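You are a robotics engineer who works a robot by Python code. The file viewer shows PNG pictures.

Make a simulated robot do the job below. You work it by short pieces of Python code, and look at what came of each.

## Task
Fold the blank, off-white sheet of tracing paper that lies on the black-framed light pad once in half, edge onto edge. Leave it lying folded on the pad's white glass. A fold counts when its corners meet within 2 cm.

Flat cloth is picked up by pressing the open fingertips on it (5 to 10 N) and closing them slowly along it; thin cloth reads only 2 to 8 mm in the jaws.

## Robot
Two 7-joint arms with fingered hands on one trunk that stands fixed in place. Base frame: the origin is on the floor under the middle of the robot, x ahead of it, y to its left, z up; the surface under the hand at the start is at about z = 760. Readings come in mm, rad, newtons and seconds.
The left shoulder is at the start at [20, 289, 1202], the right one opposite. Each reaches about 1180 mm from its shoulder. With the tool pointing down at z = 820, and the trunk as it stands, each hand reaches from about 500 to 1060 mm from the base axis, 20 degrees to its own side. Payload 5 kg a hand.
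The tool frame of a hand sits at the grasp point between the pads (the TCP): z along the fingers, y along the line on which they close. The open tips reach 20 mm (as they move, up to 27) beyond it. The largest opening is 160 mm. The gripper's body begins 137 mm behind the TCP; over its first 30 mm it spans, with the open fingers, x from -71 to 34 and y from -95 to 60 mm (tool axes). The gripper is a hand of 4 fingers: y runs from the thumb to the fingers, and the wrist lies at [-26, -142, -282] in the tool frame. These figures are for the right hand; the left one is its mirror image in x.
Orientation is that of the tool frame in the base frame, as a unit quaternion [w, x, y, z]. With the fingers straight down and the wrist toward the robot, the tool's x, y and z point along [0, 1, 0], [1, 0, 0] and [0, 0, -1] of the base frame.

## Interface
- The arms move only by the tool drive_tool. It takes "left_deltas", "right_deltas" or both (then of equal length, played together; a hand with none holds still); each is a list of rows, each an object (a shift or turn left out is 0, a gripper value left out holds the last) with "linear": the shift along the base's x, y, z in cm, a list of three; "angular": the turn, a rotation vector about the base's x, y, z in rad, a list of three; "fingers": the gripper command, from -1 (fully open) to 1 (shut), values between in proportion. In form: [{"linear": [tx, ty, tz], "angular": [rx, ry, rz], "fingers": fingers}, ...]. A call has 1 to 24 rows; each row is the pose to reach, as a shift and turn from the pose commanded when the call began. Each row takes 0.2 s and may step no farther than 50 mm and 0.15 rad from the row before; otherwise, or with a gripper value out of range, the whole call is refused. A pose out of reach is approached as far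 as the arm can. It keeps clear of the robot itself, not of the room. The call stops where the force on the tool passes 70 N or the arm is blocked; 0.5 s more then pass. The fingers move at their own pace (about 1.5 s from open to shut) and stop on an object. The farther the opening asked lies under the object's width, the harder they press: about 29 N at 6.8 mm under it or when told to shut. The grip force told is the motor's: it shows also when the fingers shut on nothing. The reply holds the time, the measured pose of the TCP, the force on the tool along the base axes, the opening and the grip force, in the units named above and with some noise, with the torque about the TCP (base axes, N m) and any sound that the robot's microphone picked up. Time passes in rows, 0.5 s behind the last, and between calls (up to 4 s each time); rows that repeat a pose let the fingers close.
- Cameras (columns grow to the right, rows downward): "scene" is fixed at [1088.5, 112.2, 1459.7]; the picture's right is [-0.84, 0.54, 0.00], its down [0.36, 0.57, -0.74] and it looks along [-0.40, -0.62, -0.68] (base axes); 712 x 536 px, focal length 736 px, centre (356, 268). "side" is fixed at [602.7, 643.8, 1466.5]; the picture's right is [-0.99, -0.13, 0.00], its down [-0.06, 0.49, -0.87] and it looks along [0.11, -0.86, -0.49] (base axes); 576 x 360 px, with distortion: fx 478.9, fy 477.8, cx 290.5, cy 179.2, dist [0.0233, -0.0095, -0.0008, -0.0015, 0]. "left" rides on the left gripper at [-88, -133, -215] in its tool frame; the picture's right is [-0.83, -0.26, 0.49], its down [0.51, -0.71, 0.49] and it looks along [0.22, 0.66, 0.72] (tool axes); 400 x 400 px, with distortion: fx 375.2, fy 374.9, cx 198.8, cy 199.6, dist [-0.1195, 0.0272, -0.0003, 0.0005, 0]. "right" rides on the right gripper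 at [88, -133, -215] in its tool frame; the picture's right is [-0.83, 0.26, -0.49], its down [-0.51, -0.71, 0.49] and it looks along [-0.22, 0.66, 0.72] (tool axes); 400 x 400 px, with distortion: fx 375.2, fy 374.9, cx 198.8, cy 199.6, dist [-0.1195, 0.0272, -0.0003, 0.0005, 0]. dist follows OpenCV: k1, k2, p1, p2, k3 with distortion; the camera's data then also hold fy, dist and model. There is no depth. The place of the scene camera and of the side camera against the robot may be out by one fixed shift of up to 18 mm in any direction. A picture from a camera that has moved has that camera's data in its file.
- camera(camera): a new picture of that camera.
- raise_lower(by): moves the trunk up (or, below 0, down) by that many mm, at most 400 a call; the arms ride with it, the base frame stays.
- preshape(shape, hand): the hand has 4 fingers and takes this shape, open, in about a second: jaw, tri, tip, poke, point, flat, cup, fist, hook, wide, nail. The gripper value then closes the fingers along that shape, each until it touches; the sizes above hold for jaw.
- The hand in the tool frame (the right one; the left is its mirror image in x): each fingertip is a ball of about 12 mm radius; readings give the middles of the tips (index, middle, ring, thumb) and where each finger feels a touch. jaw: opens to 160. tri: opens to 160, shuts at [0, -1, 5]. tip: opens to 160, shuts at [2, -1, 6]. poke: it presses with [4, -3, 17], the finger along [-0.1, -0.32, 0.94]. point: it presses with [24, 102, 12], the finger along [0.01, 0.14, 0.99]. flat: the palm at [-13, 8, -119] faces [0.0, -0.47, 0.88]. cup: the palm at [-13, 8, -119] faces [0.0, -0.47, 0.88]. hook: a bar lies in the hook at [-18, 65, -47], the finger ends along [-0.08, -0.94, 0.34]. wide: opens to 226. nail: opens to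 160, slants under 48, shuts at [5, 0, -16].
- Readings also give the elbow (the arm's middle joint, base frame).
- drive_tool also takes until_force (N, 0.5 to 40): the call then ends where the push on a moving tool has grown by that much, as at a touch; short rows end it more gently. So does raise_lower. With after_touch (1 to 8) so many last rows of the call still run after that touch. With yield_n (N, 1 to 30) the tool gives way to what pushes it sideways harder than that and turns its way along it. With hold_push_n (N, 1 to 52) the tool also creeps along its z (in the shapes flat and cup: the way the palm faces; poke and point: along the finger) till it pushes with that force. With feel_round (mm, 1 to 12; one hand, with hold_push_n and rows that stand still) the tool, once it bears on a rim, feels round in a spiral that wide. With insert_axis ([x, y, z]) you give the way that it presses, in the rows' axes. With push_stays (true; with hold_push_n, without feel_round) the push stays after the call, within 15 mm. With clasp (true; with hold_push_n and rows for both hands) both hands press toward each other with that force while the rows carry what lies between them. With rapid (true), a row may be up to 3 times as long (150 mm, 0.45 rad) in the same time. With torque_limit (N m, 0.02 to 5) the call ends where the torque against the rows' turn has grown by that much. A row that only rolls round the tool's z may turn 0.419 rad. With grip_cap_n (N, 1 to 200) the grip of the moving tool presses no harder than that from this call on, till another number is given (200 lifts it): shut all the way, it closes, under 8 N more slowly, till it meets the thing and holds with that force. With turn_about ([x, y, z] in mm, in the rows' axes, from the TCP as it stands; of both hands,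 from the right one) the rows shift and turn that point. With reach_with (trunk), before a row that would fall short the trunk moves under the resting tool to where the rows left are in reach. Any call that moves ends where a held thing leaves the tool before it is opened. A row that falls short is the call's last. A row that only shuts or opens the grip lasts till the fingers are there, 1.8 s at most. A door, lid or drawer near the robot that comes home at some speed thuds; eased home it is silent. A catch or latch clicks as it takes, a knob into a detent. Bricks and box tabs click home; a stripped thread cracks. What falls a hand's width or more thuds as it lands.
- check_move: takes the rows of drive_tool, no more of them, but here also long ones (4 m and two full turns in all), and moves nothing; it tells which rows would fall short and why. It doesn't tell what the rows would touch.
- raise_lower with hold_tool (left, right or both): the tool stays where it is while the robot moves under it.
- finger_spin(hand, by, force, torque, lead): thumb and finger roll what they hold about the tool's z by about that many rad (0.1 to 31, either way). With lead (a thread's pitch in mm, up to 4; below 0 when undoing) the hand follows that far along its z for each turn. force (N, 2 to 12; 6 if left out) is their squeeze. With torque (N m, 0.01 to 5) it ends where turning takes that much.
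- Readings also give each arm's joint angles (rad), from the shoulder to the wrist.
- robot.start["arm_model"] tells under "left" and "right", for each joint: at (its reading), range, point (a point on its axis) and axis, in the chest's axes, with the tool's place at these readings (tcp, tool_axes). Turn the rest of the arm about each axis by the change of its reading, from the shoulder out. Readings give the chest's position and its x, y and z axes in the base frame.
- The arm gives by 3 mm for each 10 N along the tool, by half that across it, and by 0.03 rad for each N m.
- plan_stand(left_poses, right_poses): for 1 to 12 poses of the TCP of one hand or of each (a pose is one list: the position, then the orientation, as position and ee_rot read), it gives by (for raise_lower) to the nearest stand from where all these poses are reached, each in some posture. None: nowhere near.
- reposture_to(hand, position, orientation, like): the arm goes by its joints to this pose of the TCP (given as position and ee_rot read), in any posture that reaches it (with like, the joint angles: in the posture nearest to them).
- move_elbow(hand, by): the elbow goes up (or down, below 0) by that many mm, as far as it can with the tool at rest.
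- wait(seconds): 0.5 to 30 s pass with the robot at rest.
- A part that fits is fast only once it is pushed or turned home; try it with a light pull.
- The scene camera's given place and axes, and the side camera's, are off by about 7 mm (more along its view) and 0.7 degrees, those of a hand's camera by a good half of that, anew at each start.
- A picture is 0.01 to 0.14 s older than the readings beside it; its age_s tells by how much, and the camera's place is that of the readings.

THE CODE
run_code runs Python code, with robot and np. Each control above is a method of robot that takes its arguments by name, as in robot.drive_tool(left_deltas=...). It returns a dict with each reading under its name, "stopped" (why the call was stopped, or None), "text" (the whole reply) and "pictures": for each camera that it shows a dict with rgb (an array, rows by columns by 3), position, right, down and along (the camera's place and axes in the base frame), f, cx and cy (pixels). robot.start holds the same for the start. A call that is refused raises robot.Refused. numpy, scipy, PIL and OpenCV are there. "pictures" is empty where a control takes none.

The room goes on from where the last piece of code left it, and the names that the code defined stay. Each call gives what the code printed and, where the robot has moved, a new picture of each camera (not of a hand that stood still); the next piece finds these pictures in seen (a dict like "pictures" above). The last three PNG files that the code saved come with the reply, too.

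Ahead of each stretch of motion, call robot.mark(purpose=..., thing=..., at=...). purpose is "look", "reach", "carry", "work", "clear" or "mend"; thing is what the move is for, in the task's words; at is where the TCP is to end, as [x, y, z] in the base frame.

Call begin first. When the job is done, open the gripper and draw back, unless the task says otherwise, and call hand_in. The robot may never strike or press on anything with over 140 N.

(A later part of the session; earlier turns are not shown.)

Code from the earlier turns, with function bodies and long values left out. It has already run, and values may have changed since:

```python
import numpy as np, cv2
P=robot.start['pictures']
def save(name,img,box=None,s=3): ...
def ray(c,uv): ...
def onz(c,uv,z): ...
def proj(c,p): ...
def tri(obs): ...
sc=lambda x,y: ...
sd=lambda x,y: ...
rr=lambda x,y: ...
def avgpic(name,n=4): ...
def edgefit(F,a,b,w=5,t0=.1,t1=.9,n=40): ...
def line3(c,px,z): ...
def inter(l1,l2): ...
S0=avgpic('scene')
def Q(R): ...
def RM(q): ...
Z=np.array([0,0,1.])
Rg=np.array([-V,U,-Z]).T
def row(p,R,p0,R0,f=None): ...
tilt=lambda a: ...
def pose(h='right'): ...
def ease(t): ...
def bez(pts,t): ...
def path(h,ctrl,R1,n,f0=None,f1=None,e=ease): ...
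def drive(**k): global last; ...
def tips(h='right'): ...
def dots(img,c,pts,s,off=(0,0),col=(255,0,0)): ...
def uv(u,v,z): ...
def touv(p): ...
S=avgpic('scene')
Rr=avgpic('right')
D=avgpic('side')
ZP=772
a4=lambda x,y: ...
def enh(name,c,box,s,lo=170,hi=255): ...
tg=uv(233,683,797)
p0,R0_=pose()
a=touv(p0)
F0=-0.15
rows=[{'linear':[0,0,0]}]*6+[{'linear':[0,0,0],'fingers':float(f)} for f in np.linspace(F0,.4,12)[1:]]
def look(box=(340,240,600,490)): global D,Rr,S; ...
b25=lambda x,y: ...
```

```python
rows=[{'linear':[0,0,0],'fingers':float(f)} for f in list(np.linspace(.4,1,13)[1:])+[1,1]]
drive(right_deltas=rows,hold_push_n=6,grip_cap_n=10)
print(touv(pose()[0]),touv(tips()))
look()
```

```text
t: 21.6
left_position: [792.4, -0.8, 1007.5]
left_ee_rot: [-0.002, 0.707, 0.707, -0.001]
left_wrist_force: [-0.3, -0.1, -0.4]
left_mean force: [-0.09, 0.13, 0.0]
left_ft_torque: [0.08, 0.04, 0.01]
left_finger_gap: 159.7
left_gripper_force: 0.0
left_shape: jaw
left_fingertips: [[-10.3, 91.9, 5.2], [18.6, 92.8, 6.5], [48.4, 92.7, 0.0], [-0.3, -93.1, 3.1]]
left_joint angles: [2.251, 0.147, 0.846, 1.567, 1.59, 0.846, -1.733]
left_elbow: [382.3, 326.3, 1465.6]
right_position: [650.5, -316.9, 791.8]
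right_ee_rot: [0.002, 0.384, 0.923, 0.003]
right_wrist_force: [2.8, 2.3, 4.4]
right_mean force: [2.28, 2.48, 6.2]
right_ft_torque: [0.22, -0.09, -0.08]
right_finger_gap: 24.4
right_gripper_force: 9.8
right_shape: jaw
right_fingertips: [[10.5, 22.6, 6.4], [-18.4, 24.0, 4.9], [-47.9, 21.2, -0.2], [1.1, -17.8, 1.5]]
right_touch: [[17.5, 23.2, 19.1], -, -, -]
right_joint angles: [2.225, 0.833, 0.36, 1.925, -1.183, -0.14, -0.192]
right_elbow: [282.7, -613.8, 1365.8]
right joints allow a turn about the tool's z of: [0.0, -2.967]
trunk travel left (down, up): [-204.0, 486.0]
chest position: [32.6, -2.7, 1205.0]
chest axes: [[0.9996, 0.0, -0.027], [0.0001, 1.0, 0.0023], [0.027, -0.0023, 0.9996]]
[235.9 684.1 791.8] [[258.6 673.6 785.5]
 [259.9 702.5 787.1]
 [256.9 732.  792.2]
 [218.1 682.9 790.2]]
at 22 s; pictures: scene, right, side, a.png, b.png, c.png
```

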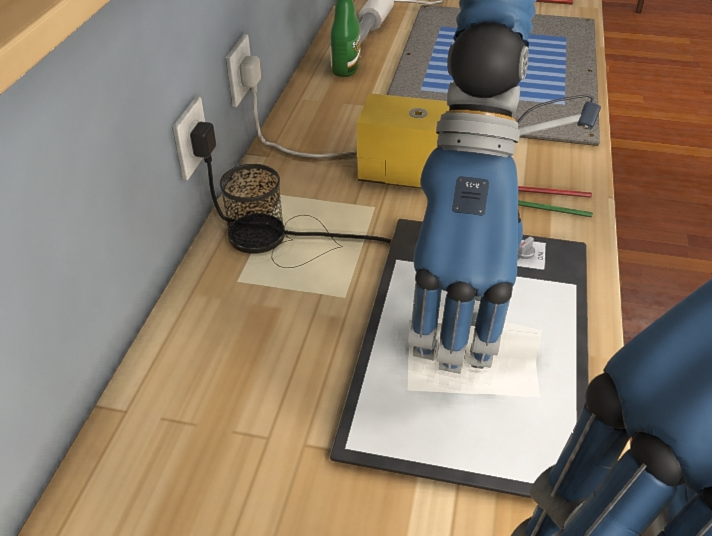

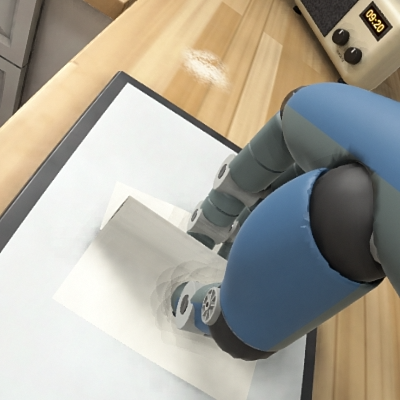

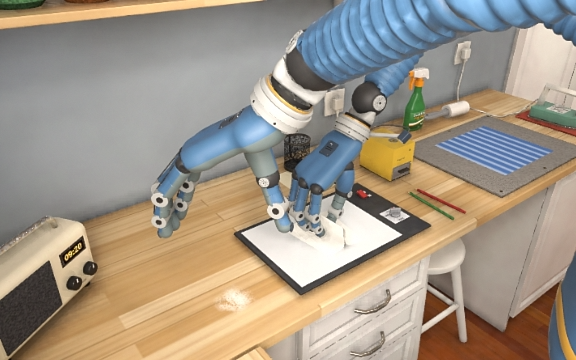

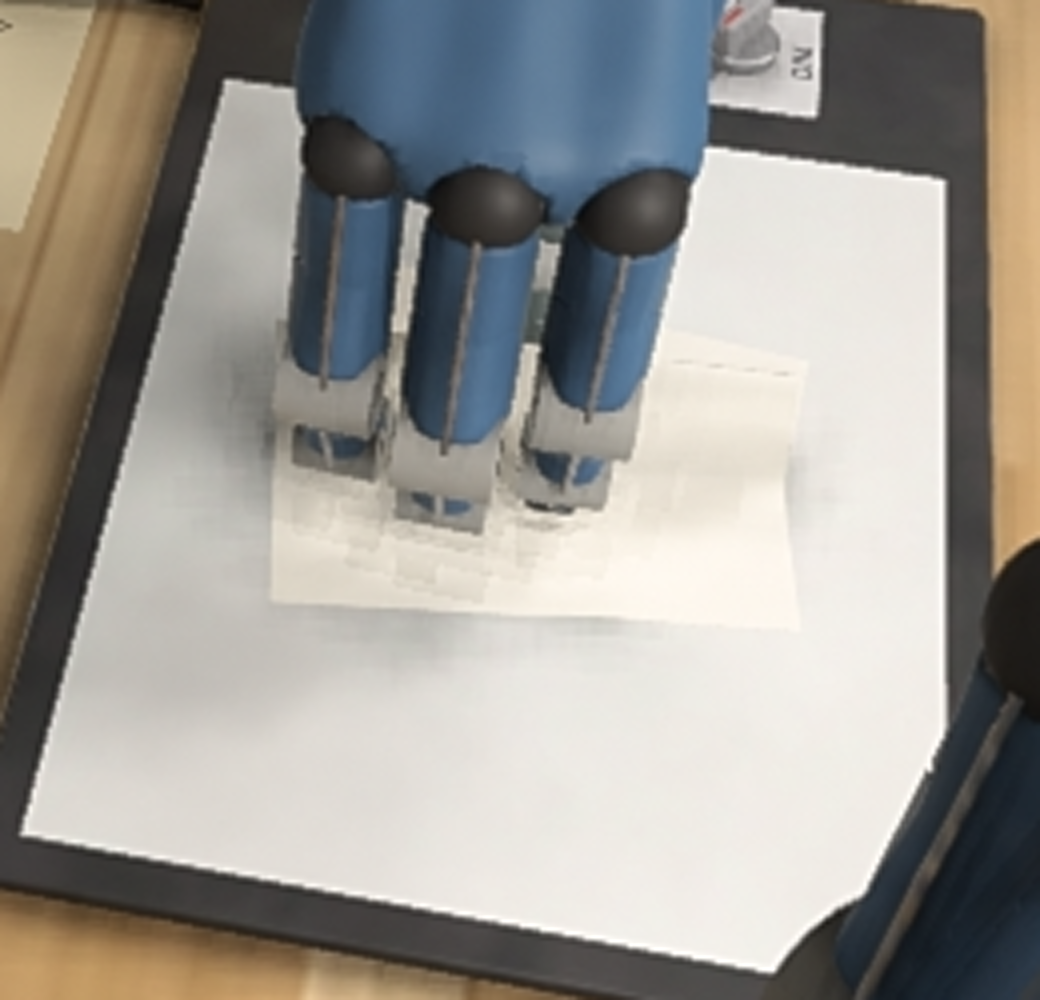

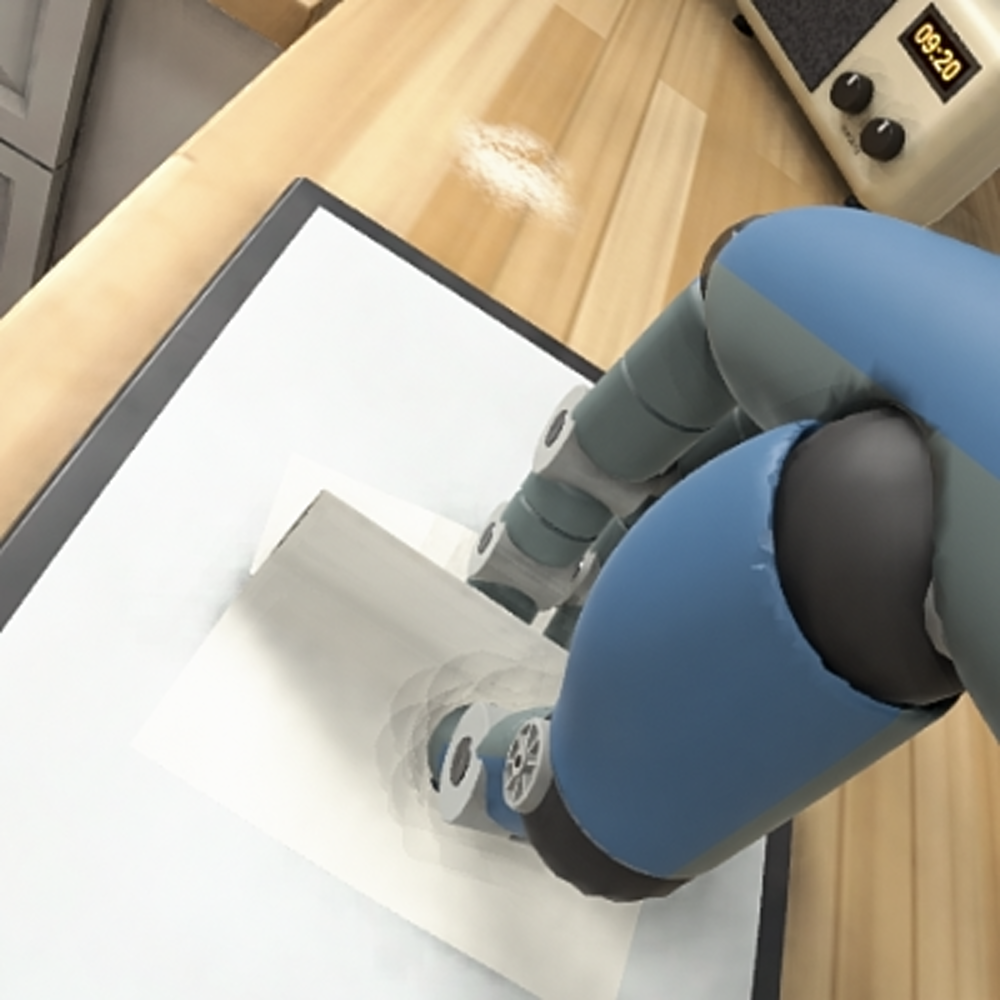

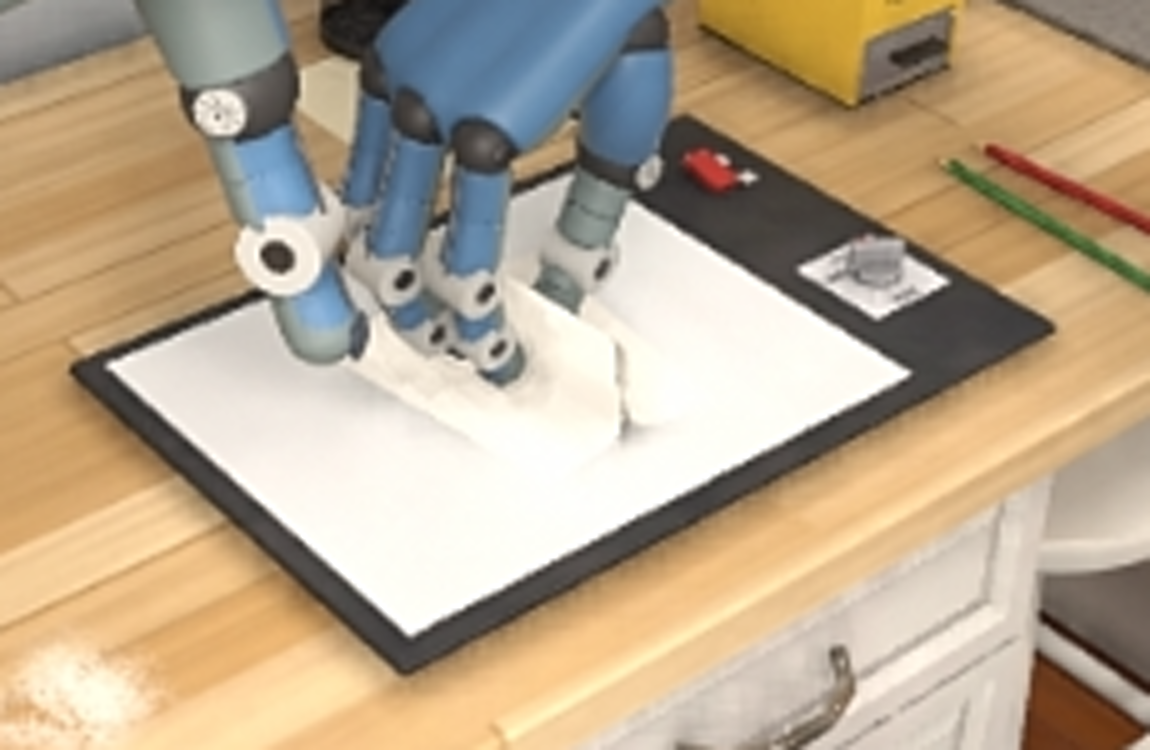

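```python
rows=[{'linear':[0,0,0],'fingers':1.}]*8
drive(right_deltas=rows,hold_push_n=1.5,grip_cap_n=12)
print(touv(pose()[0]),touv(tips()))
look()
```

```text
t: 23.4
left_position: [792.5, -0.5, 1007.6]
left_ee_rot: [-0.002, 0.707, 0.707, -0.001]
left_wrist_force: [-0.6, 0.0, 0.1]
left_mean force: [-0.08, 0.15, -0.15]
left_ft_torque: [0.0, -0.01, 0.01]
left_finger_gap: 159.7
left_gripper_force: 0.0
left_shape: jaw
left_fingertips: [[-10.3, 91.9, 5.2], [18.6, 92.8, 6.5], [48.4, 92.7, 0.0], [-0.3, -93.1, 3.1]]
left_joint angles: [2.251, 0.148, 0.846, 1.567, 1.59, 0.846, -1.733]
left_elbow: [382.3, 326.3, 1465.6]
right_position: [647.2, -319.6, 792.0]
right_ee_rot: [0.0, 0.384, 0.923, -0.001]
right_wrist_force: [0.2, 1.5, 1.1]
right_mean force: [0.74, 0.7, 1.97]
right_ft_torque: [0.03, -0.04, -0.01]
right_finger_gap: 17.4
right_gripper_force: 12.4
right_shape: jaw
right_fingertips: [[11.0, 15.6, 5.0], [-19.0, 17.5, 5.4], [-47.9, 15.1, 0.9], [1.9, -10.5, -0.3]]
right_joint angles: [2.231, 0.827, 0.354, 1.927, -1.185, -0.147, -0.188]
right_elbow: [284.4, -611.4, 1369.6]
right joints allow a turn about the tool's z of: [0.0, -2.967]
trunk travel left (down, up): [-204.0, 486.0]
chest position: [32.7, -2.9, 1205.0]
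chest axes: [[0.9996, 0.0001, -0.0272], [0.0, 1.0, 0.0024], [0.0272, -0.0024, 0.9996]]
[231.6 683.6 792. ] [[247.3 672.7 787. ]
 [249.1 702.7 786.6]
 [246.6 731.6 791.1]
 [221.2 681.7 792.3]]
at 23 s; pictures: scene, right, side, a.png, b.png, c.png
```

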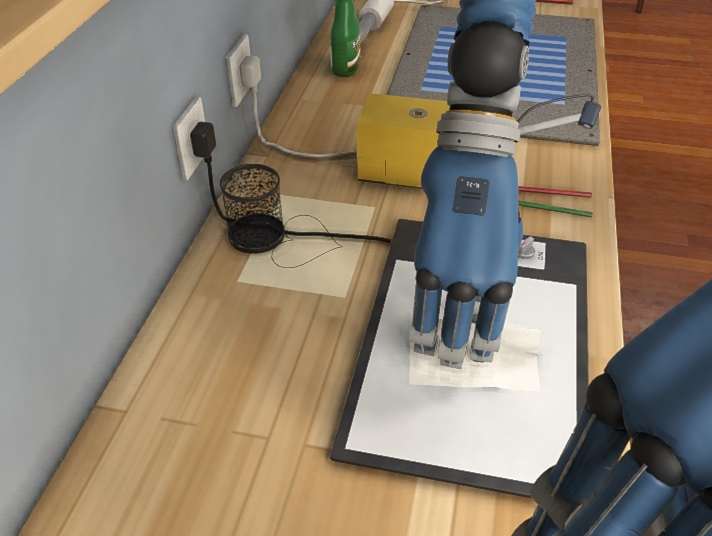

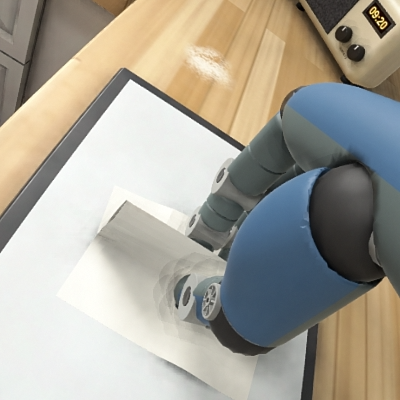

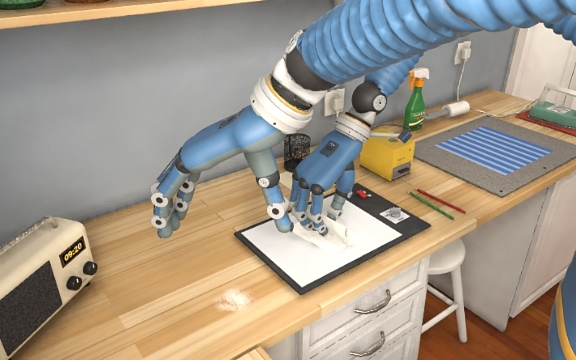

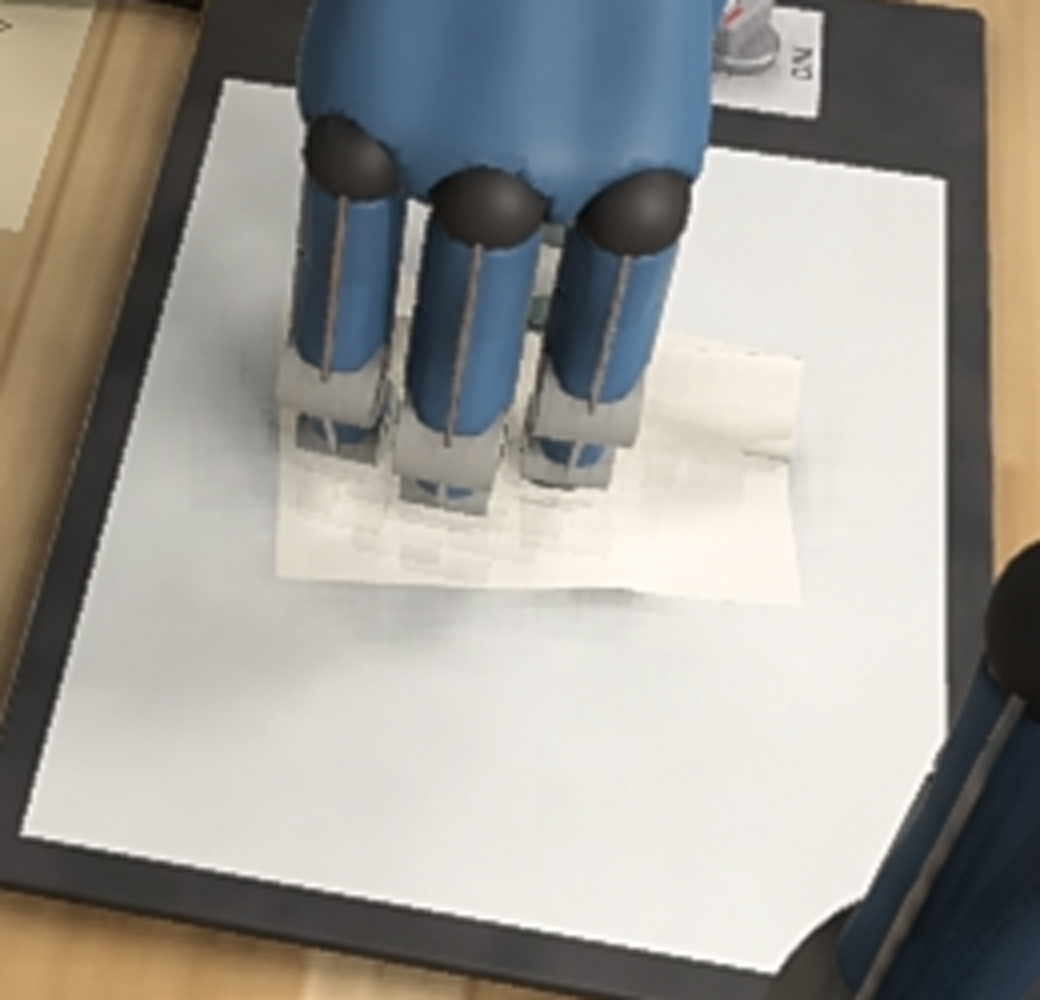

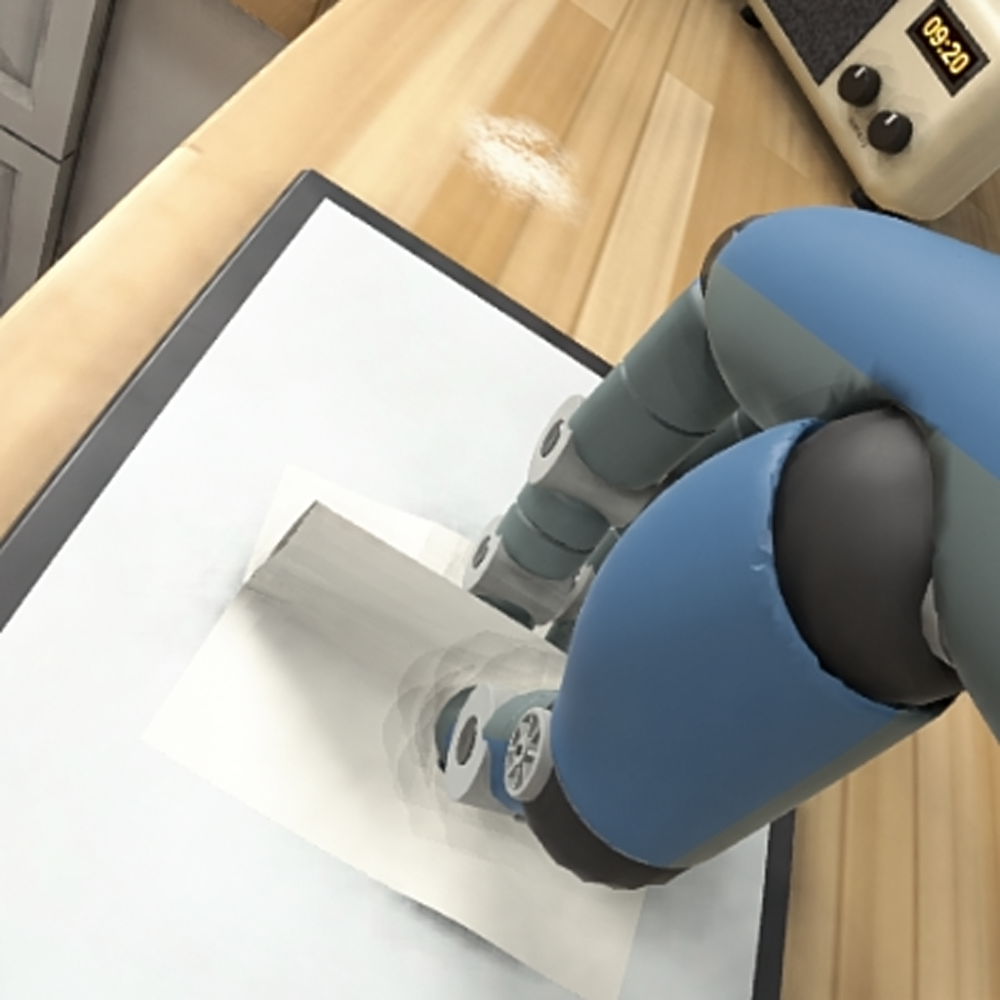

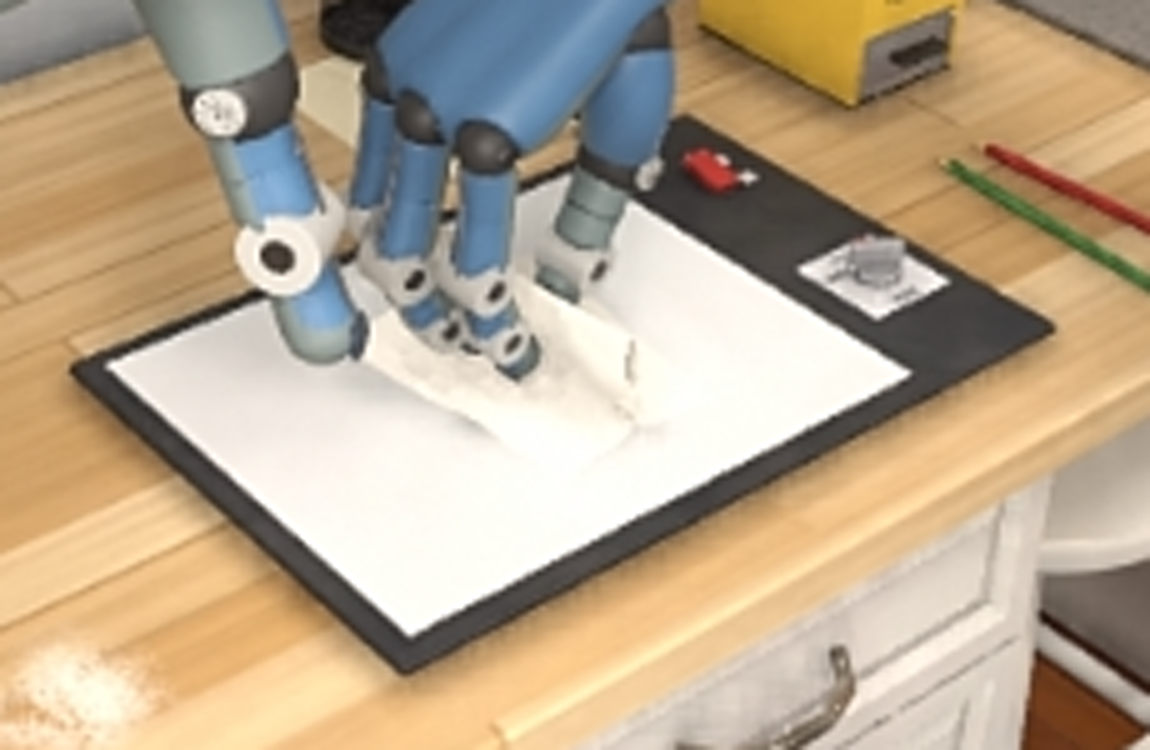

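```python
tg=uv(245,684,862)
robot.mark(purpose='work',thing='sheet of tracing paper',at=tg.tolist())
p0,R0_=pose()
drive(right_deltas=path('right',[p0+Z*35,tg],Rg,12))
print(touv(pose()[0]),touv(tips()))
look((340,200,600,450))
```

```text
t: 26.5
left_position: [792.5, -0.6, 1007.4]
left_ee_rot: [-0.002, 0.707, 0.707, -0.001]
left_wrist_force: [-0.5, 0.0, -0.2]
left_ft_torque: [-0.01, 0.03, 0.01]
left_finger_gap: 159.7
left_gripper_force: 0.1
left_shape: jaw
left_fingertips: [[-10.3, 91.9, 5.2], [18.6, 92.8, 6.5], [48.4, 92.7, 0.0], [-0.3, -93.1, 3.1]]
left_joint angles: [2.251, 0.148, 0.846, 1.567, 1.59, 0.846, -1.733]
left_elbow: [382.3, 326.3, 1465.6]
right_position: [657.6, -309.5, 861.0]
right_ee_rot: [0.001, 0.383, 0.924, -0.003]
right_wrist_force: [-0.9, 0.0, 0.5]
right_ft_torque: [0.01, 0.03, -0.01]
right_finger_gap: 12.2
right_gripper_force: 12.0
right_shape: jaw
right_fingertips: [[10.8, 14.0, 5.0], [-19.1, 17.1, 5.2], [-47.0, 14.5, -0.2], [0.8, -9.8, 1.8]]
right_joint angles: [2.323, 0.874, 0.438, 1.941, -1.159, -0.311, -0.182]
right_elbow: [257.8, -621.1, 1383.8]
right joints allow a turn about the tool's z of: [1.222, -2.967]
trunk travel left (down, up): [-204.0, 486.0]
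chest position: [32.7, -3.0, 1204.7]
chest axes: [[0.9996, 0.0001, -0.0272], [0.0, 1.0, 0.0025], [0.0272, -0.0025, 0.9996]]
[246.1 683.8 861. ] [[260.1 673.1 855.9]
 [263.2 703.  855.8]
 [260.6 730.8 861.3]
 [236.3 683.  859.2]]
at 27 s; pictures: scene, right, side, a.png, b.png, c.png
```

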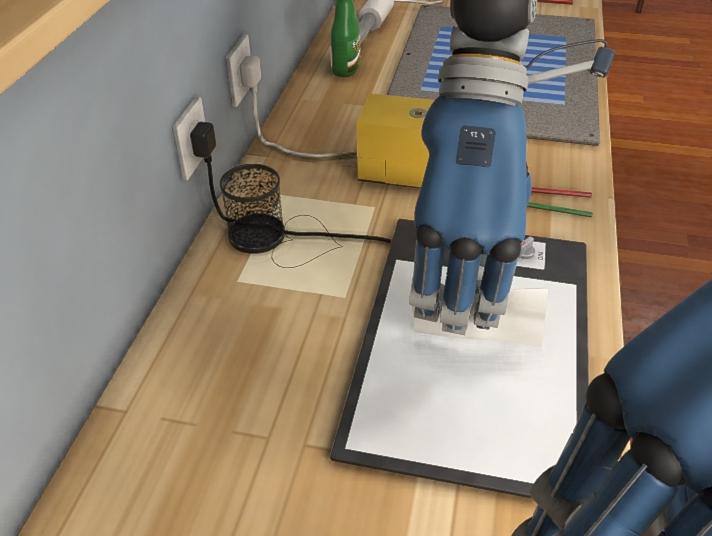

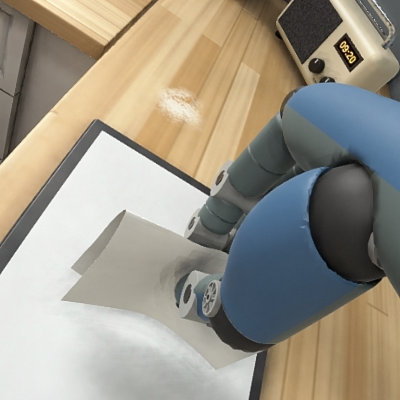

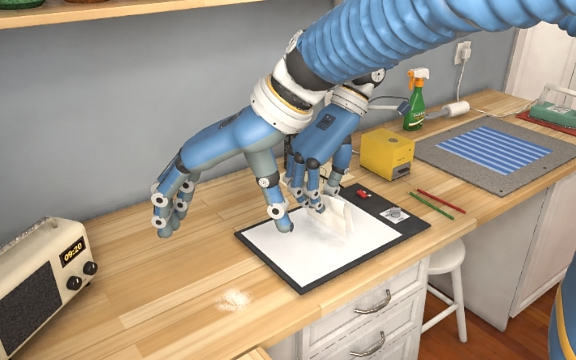

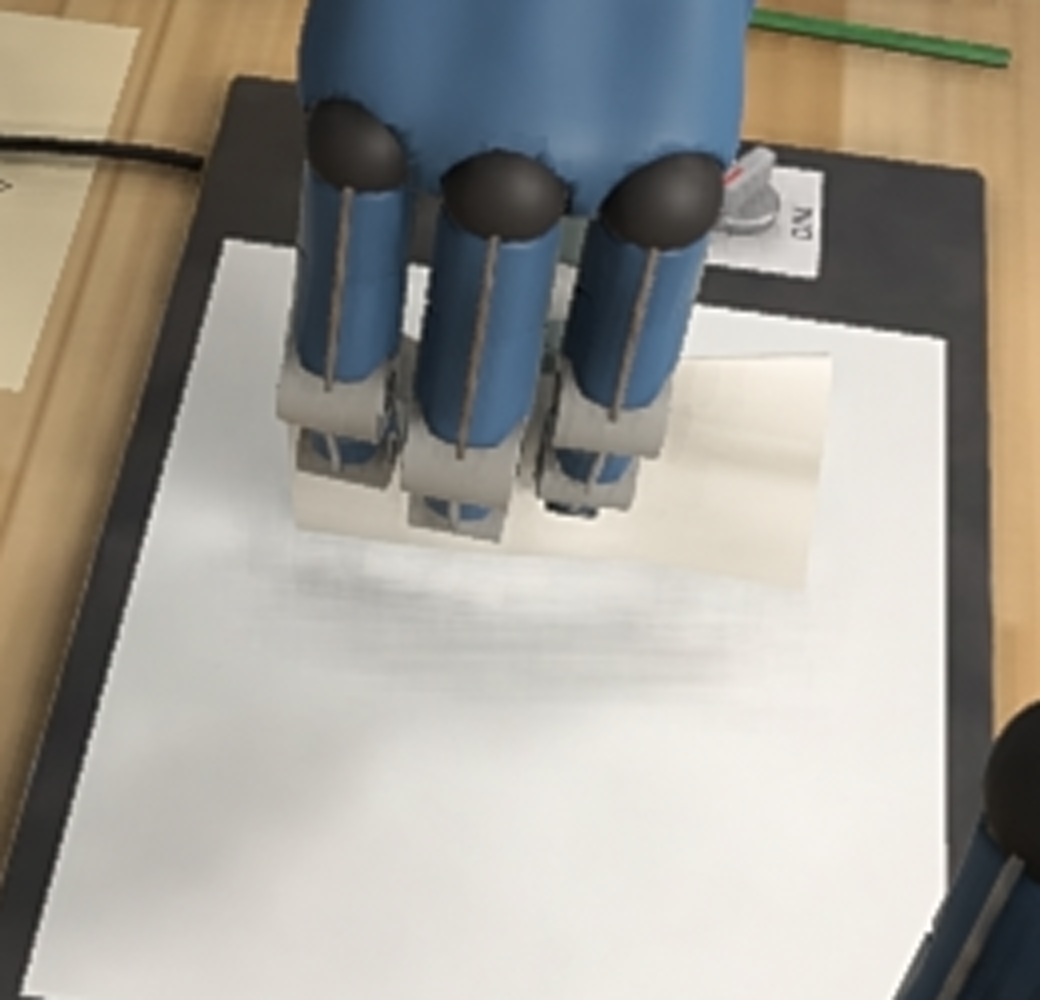

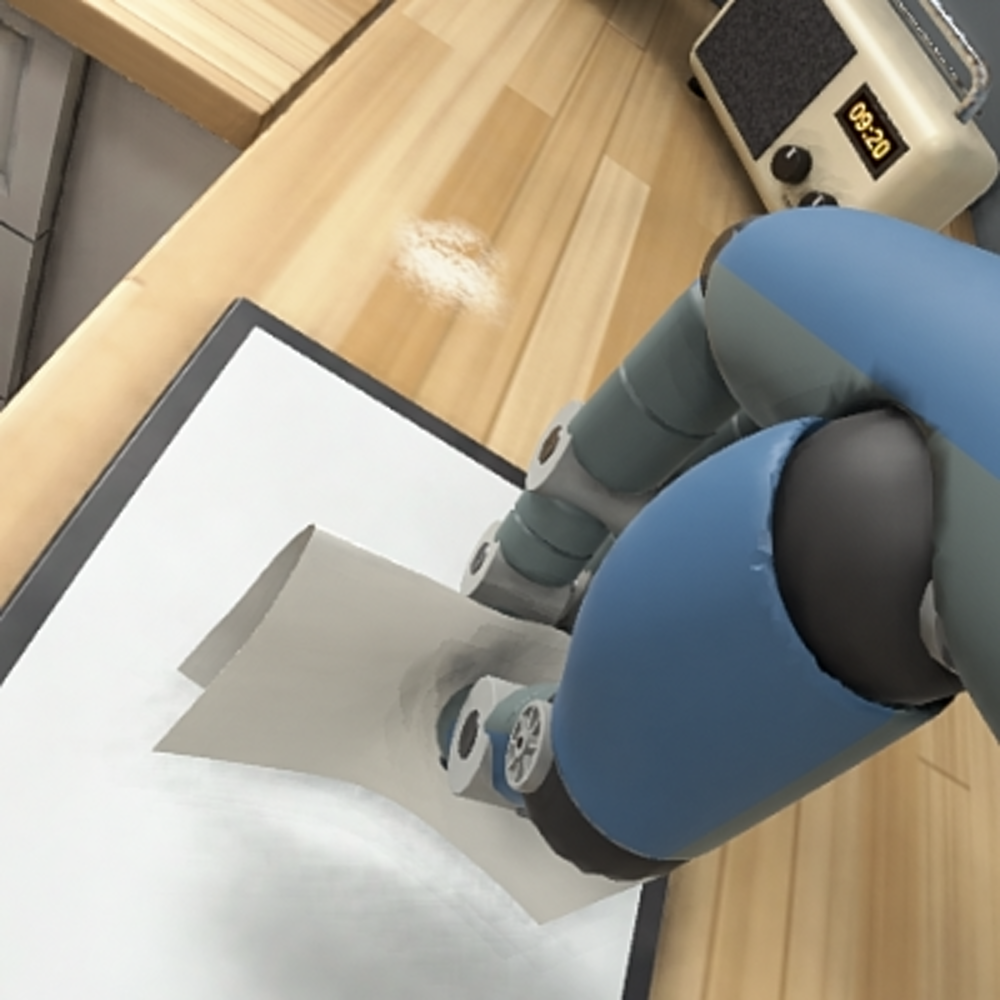

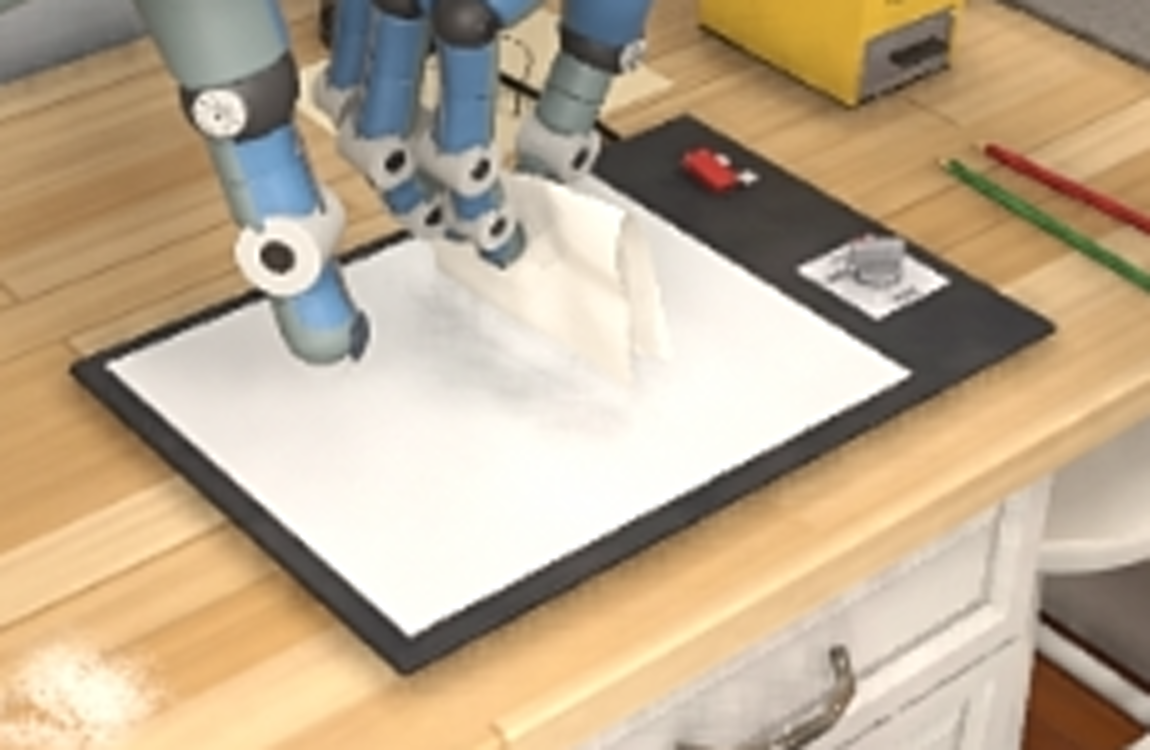

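```python
a4b=lambda x,y:(340+(x+.5)/4-.5,200+(y+.5)/4-.5)
# side camera offset from glass corners
gs=[(sd(581,168),sc(258,210)),(sd(105,364),sc(106,776)),(sd(911,373),sc(799,286))]
off=np.mean([onz(S0,b,ZP)-onz(P['side'],a,ZP) for a,b in gs],0);print(off)
def fixD(D): D=dict(D);D['position']=D['position']+off;return D
Df=fixD(D)
for n,o in dict(Lnear=[(S,a4b(805,588)),(Rr,b25(177,669)),(Df,sd(628,385))],Rnear=[(Rr,b25(154,750)),(Df,sd(672,357))],apex=[(S,a4b(830,353)),(Rr,b25(313,525)),(Df,sd(628,210))],Lfar=[(S,a4b(297,527)),(Df,sd(437,272))]).items():
    p,r=tri(o);print(n,touv(p),r)
for z in (790,800,810):print(touv(onz(Rr,b25(540,924),z)),touv(onz(Rr,b25(355,785),z)))
```

```text
[ 1.3 10.4  0. ]
Lnear [234.9 602.4 801.6] [np.float64(1.7), np.float64(1.2), np.float64(1.4)]
Rnear [206.5 607.  803.9] [np.float64(1.9), np.float64(1.9)]
apex [237.3 610.1 897.3] [np.float64(1.1), np.float64(1.3), np.float64(1.6)]
Lfar [226.9 753.2 783.3] [np.float64(0.7), np.float64(0.7)]
[217.  748.8 790. ] [232.  671.2 790. ]
[213.4 743.4 800. ] [227.9 668.6 800. ]
[209.8 738.1 810. ] [223.7 666.  810. ]
at 27 s; pictures: none, as the robot has not moved
```

```python
from scipy.interpolate import PchipInterpolator as Pc
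W=np.array([(246,861,0),(243,862,-15),(243,856,-29),(252,838,-34),(268,818,-30),(281,805,-21),(288,799,-12)],float)
f=Pc(np.linspace(0,1,len(W)),W);p0,R0_=pose()
n=22;ts=[.5*(i/n)+.5*ease(i/n) for i in range(1,n+1)]
rows=[row(uv(f(t)[0],682,f(t)[1]),tilt(f(t)[2]),p0,R0_) for t in ts]
chk=robot.check_move(right_deltas=rows)['text'];print(chk)
if chk.startswith('every row'):
    robot.mark(purpose='carry',thing='sheet of tracing paper',at=uv(288,682,799).tolist())
    drive(right_deltas=rows)
    print(touv(pose()[0]),touv(tips()))
    look()
```

```text
every row is in reach
right fingertips at the last pose, as now bent (base frame): [[687.0, -262.0, 791.0], [710.0, -282.0, 791.0], [729.0, -303.0, 796.0], [678.0, -285.0, 799.0]]
t: 31.9
left_position: [792.5, -0.4, 1007.4]
left_ee_rot: [-0.002, 0.707, 0.707, -0.001]
left_wrist_force: [0.4, -0.5, -0.3]
left_ft_torque: [0.0, 0.03, -0.02]
left_finger_gap: 159.7
left_gripper_force: 0.1
left_shape: jaw
left_fingertips: [[-10.3, 91.9, 5.2], [18.6, 92.8, 6.5], [48.4, 92.7, 0.0], [-0.3, -93.1, 3.1]]
left_joint angles: [2.253, 0.147, 0.846, 1.569, 1.59, 0.846, -1.731]
left_elbow: [380.6, 330.3, 1464.8]
right_position: [685.4, -278.0, 798.1]
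right_ee_rot: [-0.04, 0.379, 0.919, -0.096]
right_wrist_force: [-0.2, -0.6, 0.8]
right_ft_torque: [0.01, 0.02, 0.0]
right_finger_gap: 12.1
right_gripper_force: 12.1
right_shape: jaw
right_fingertips: [[10.8, 14.0, 5.0], [-19.3, 15.9, 5.3], [-47.7, 14.0, 0.0], [0.8, -9.8, 1.8]]
right_joint angles: [2.143, 0.62, 0.499, 1.745, -1.056, -0.401, -0.145]
right_elbow: [351.9, -536.0, 1378.4]
right joints allow a turn about the tool's z of: [1.047, -1.92]
trunk travel left (down, up): [-204.0, 486.0]
chest position: [33.0, -2.2, 1203.6]
chest axes: [[0.9996, 0.0001, -0.0277], [0.0, 1.0, 0.0019], [0.0277, -0.0019, 0.9996]]
[288.1 681.2 798.1] [[300.7 670.4 790.3]
 [302.6 700.5 789.6]
 [301.9 728.9 795.2]
 [278.1 680.5 798.4]]
at 32 s; pictures: scene, right, side, a.png, b.png, c.png
```

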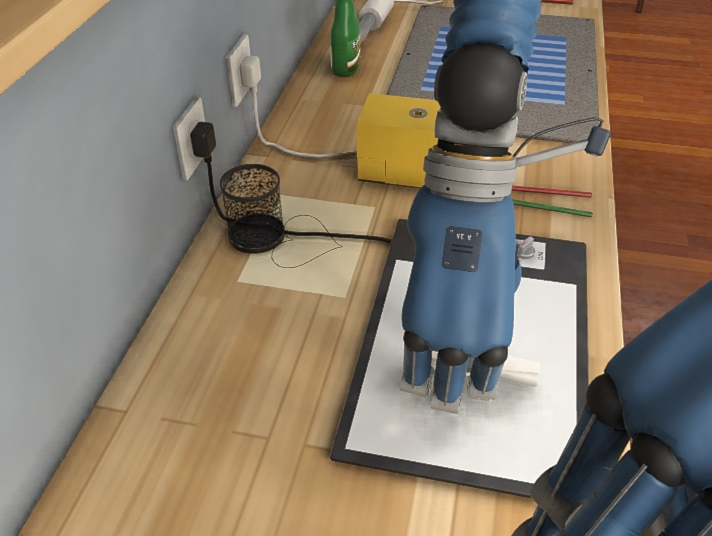

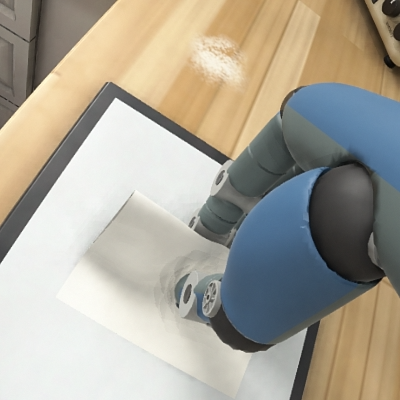

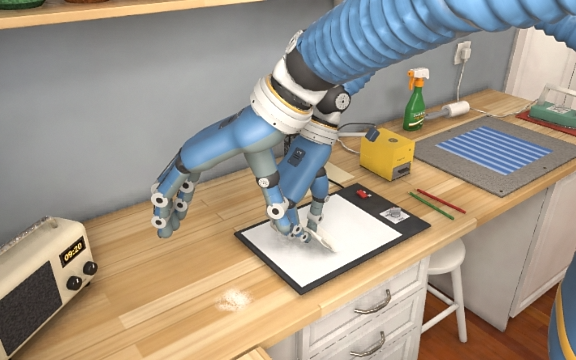

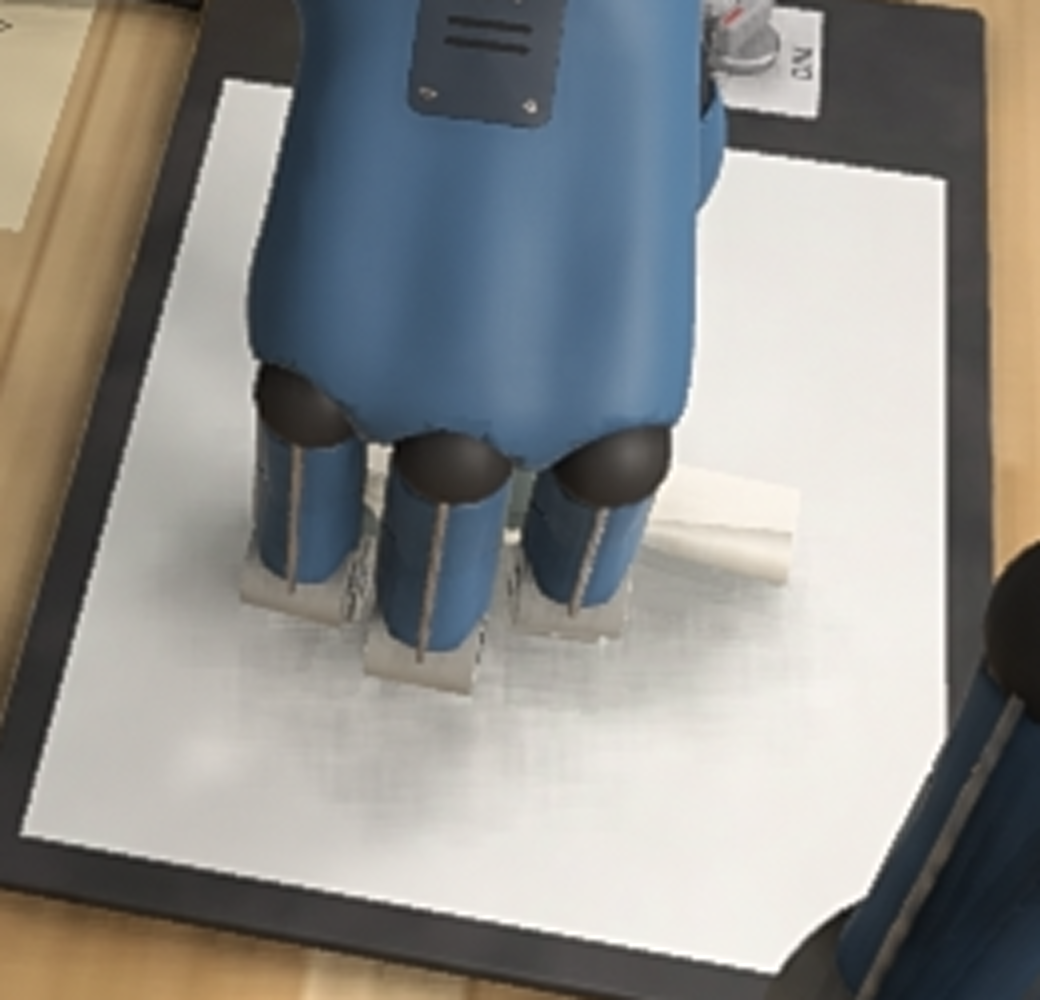

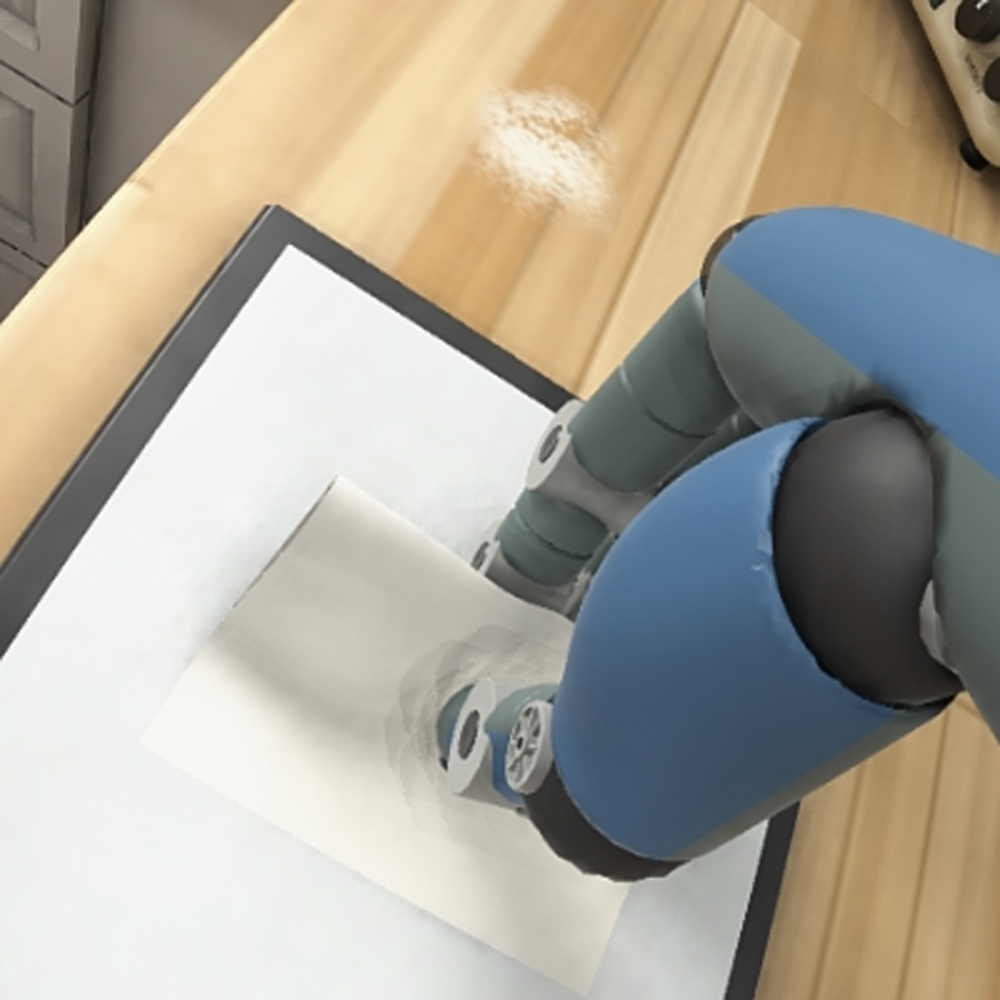

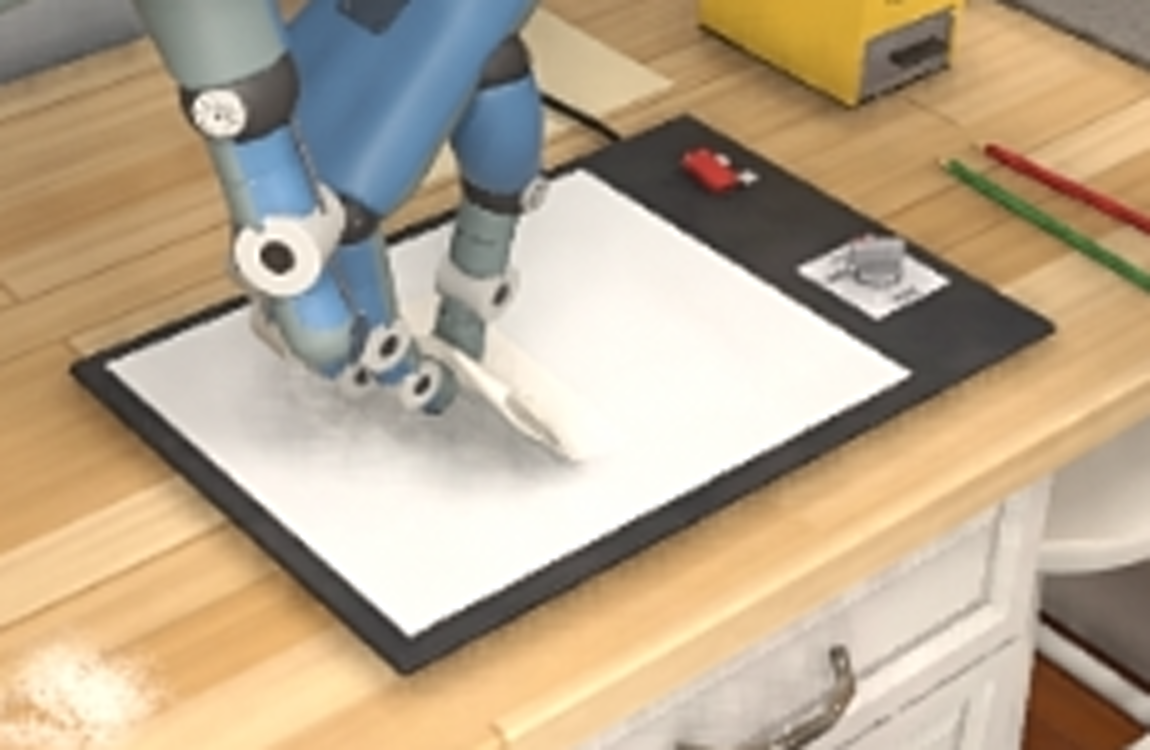

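```python
p0,R0_=pose()
rows=[row(uv(289,681.5,798),tilt(-8),p0,R0_),row(uv(290,681.5,798),tilt(-3),p0,R0_),row(uv(291,681.5,798),tilt(1),p0,R0_)]
for g in np.linspace(16,84,12):
    rows.append(row(uv(281+g/2+14-(5 if g<18 else 0),681.5,798.5+g/2*0.035),tilt(2),p0,R0_,1-g/80))
robot.mark(purpose='clear',thing='sheet of tracing paper',at=uv(337,681.5,800).tolist())
drive(right_deltas=rows)
print(touv(pose()[0]),touv(tips()))
look()
```

```text
t: 35.5
left_position: [792.5, -0.5, 1007.4]
left_ee_rot: [-0.002, 0.707, 0.707, -0.001]
left_wrist_force: [-0.2, -0.1, 0.2]
left_ft_torque: [0.0, -0.01, -0.02]
left_finger_gap: 159.7
left_gripper_force: 0.1
left_shape: jaw
left_fingertips: [[-10.3, 91.9, 5.2], [18.6, 92.8, 6.5], [48.4, 92.7, 0.0], [-0.3, -93.1, 3.1]]
left_joint angles: [2.253, 0.147, 0.846, 1.569, 1.588, 0.846, -1.731]
left_elbow: [380.6, 330.3, 1464.8]
right_position: [720.6, -244.8, 800.4]
right_ee_rot: [0.004, 0.382, 0.924, 0.016]
right_wrist_force: [-1.2, 0.1, 0.5]
right_ft_torque: [-0.04, -0.04, 0.04]
right_finger_gap: 82.7
right_gripper_force: 0.1
right_shape: jaw
right_fingertips: [[10.8, 53.5, 6.8], [-19.4, 53.9, 6.2], [-48.7, 55.0, 1.9], [-0.1, -54.5, 4.8]]
right_joint angles: [2.1, 0.681, 0.517, 1.773, -1.073, -0.152, -0.19]
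right_elbow: [347.2, -556.7, 1356.3]
right joints allow a turn about the tool's z of: [1.222, -2.618]
trunk travel left (down, up): [-204.0, 486.0]
chest position: [33.1, -2.3, 1203.6]
chest axes: [[0.9996, 0.0, -0.0277], [0.0, 1.0, 0.002], [0.0277, -0.002, 0.9996]]
[336.4 682.6 800.4] [[390.1 671.7 795.4]
 [390.5 701.9 795.9]
 [391.5 731.3 800.1]
 [282.1 682.8 793.8]]
at 35 s; pictures: scene, right, side, a.png, b.png, c.png
```

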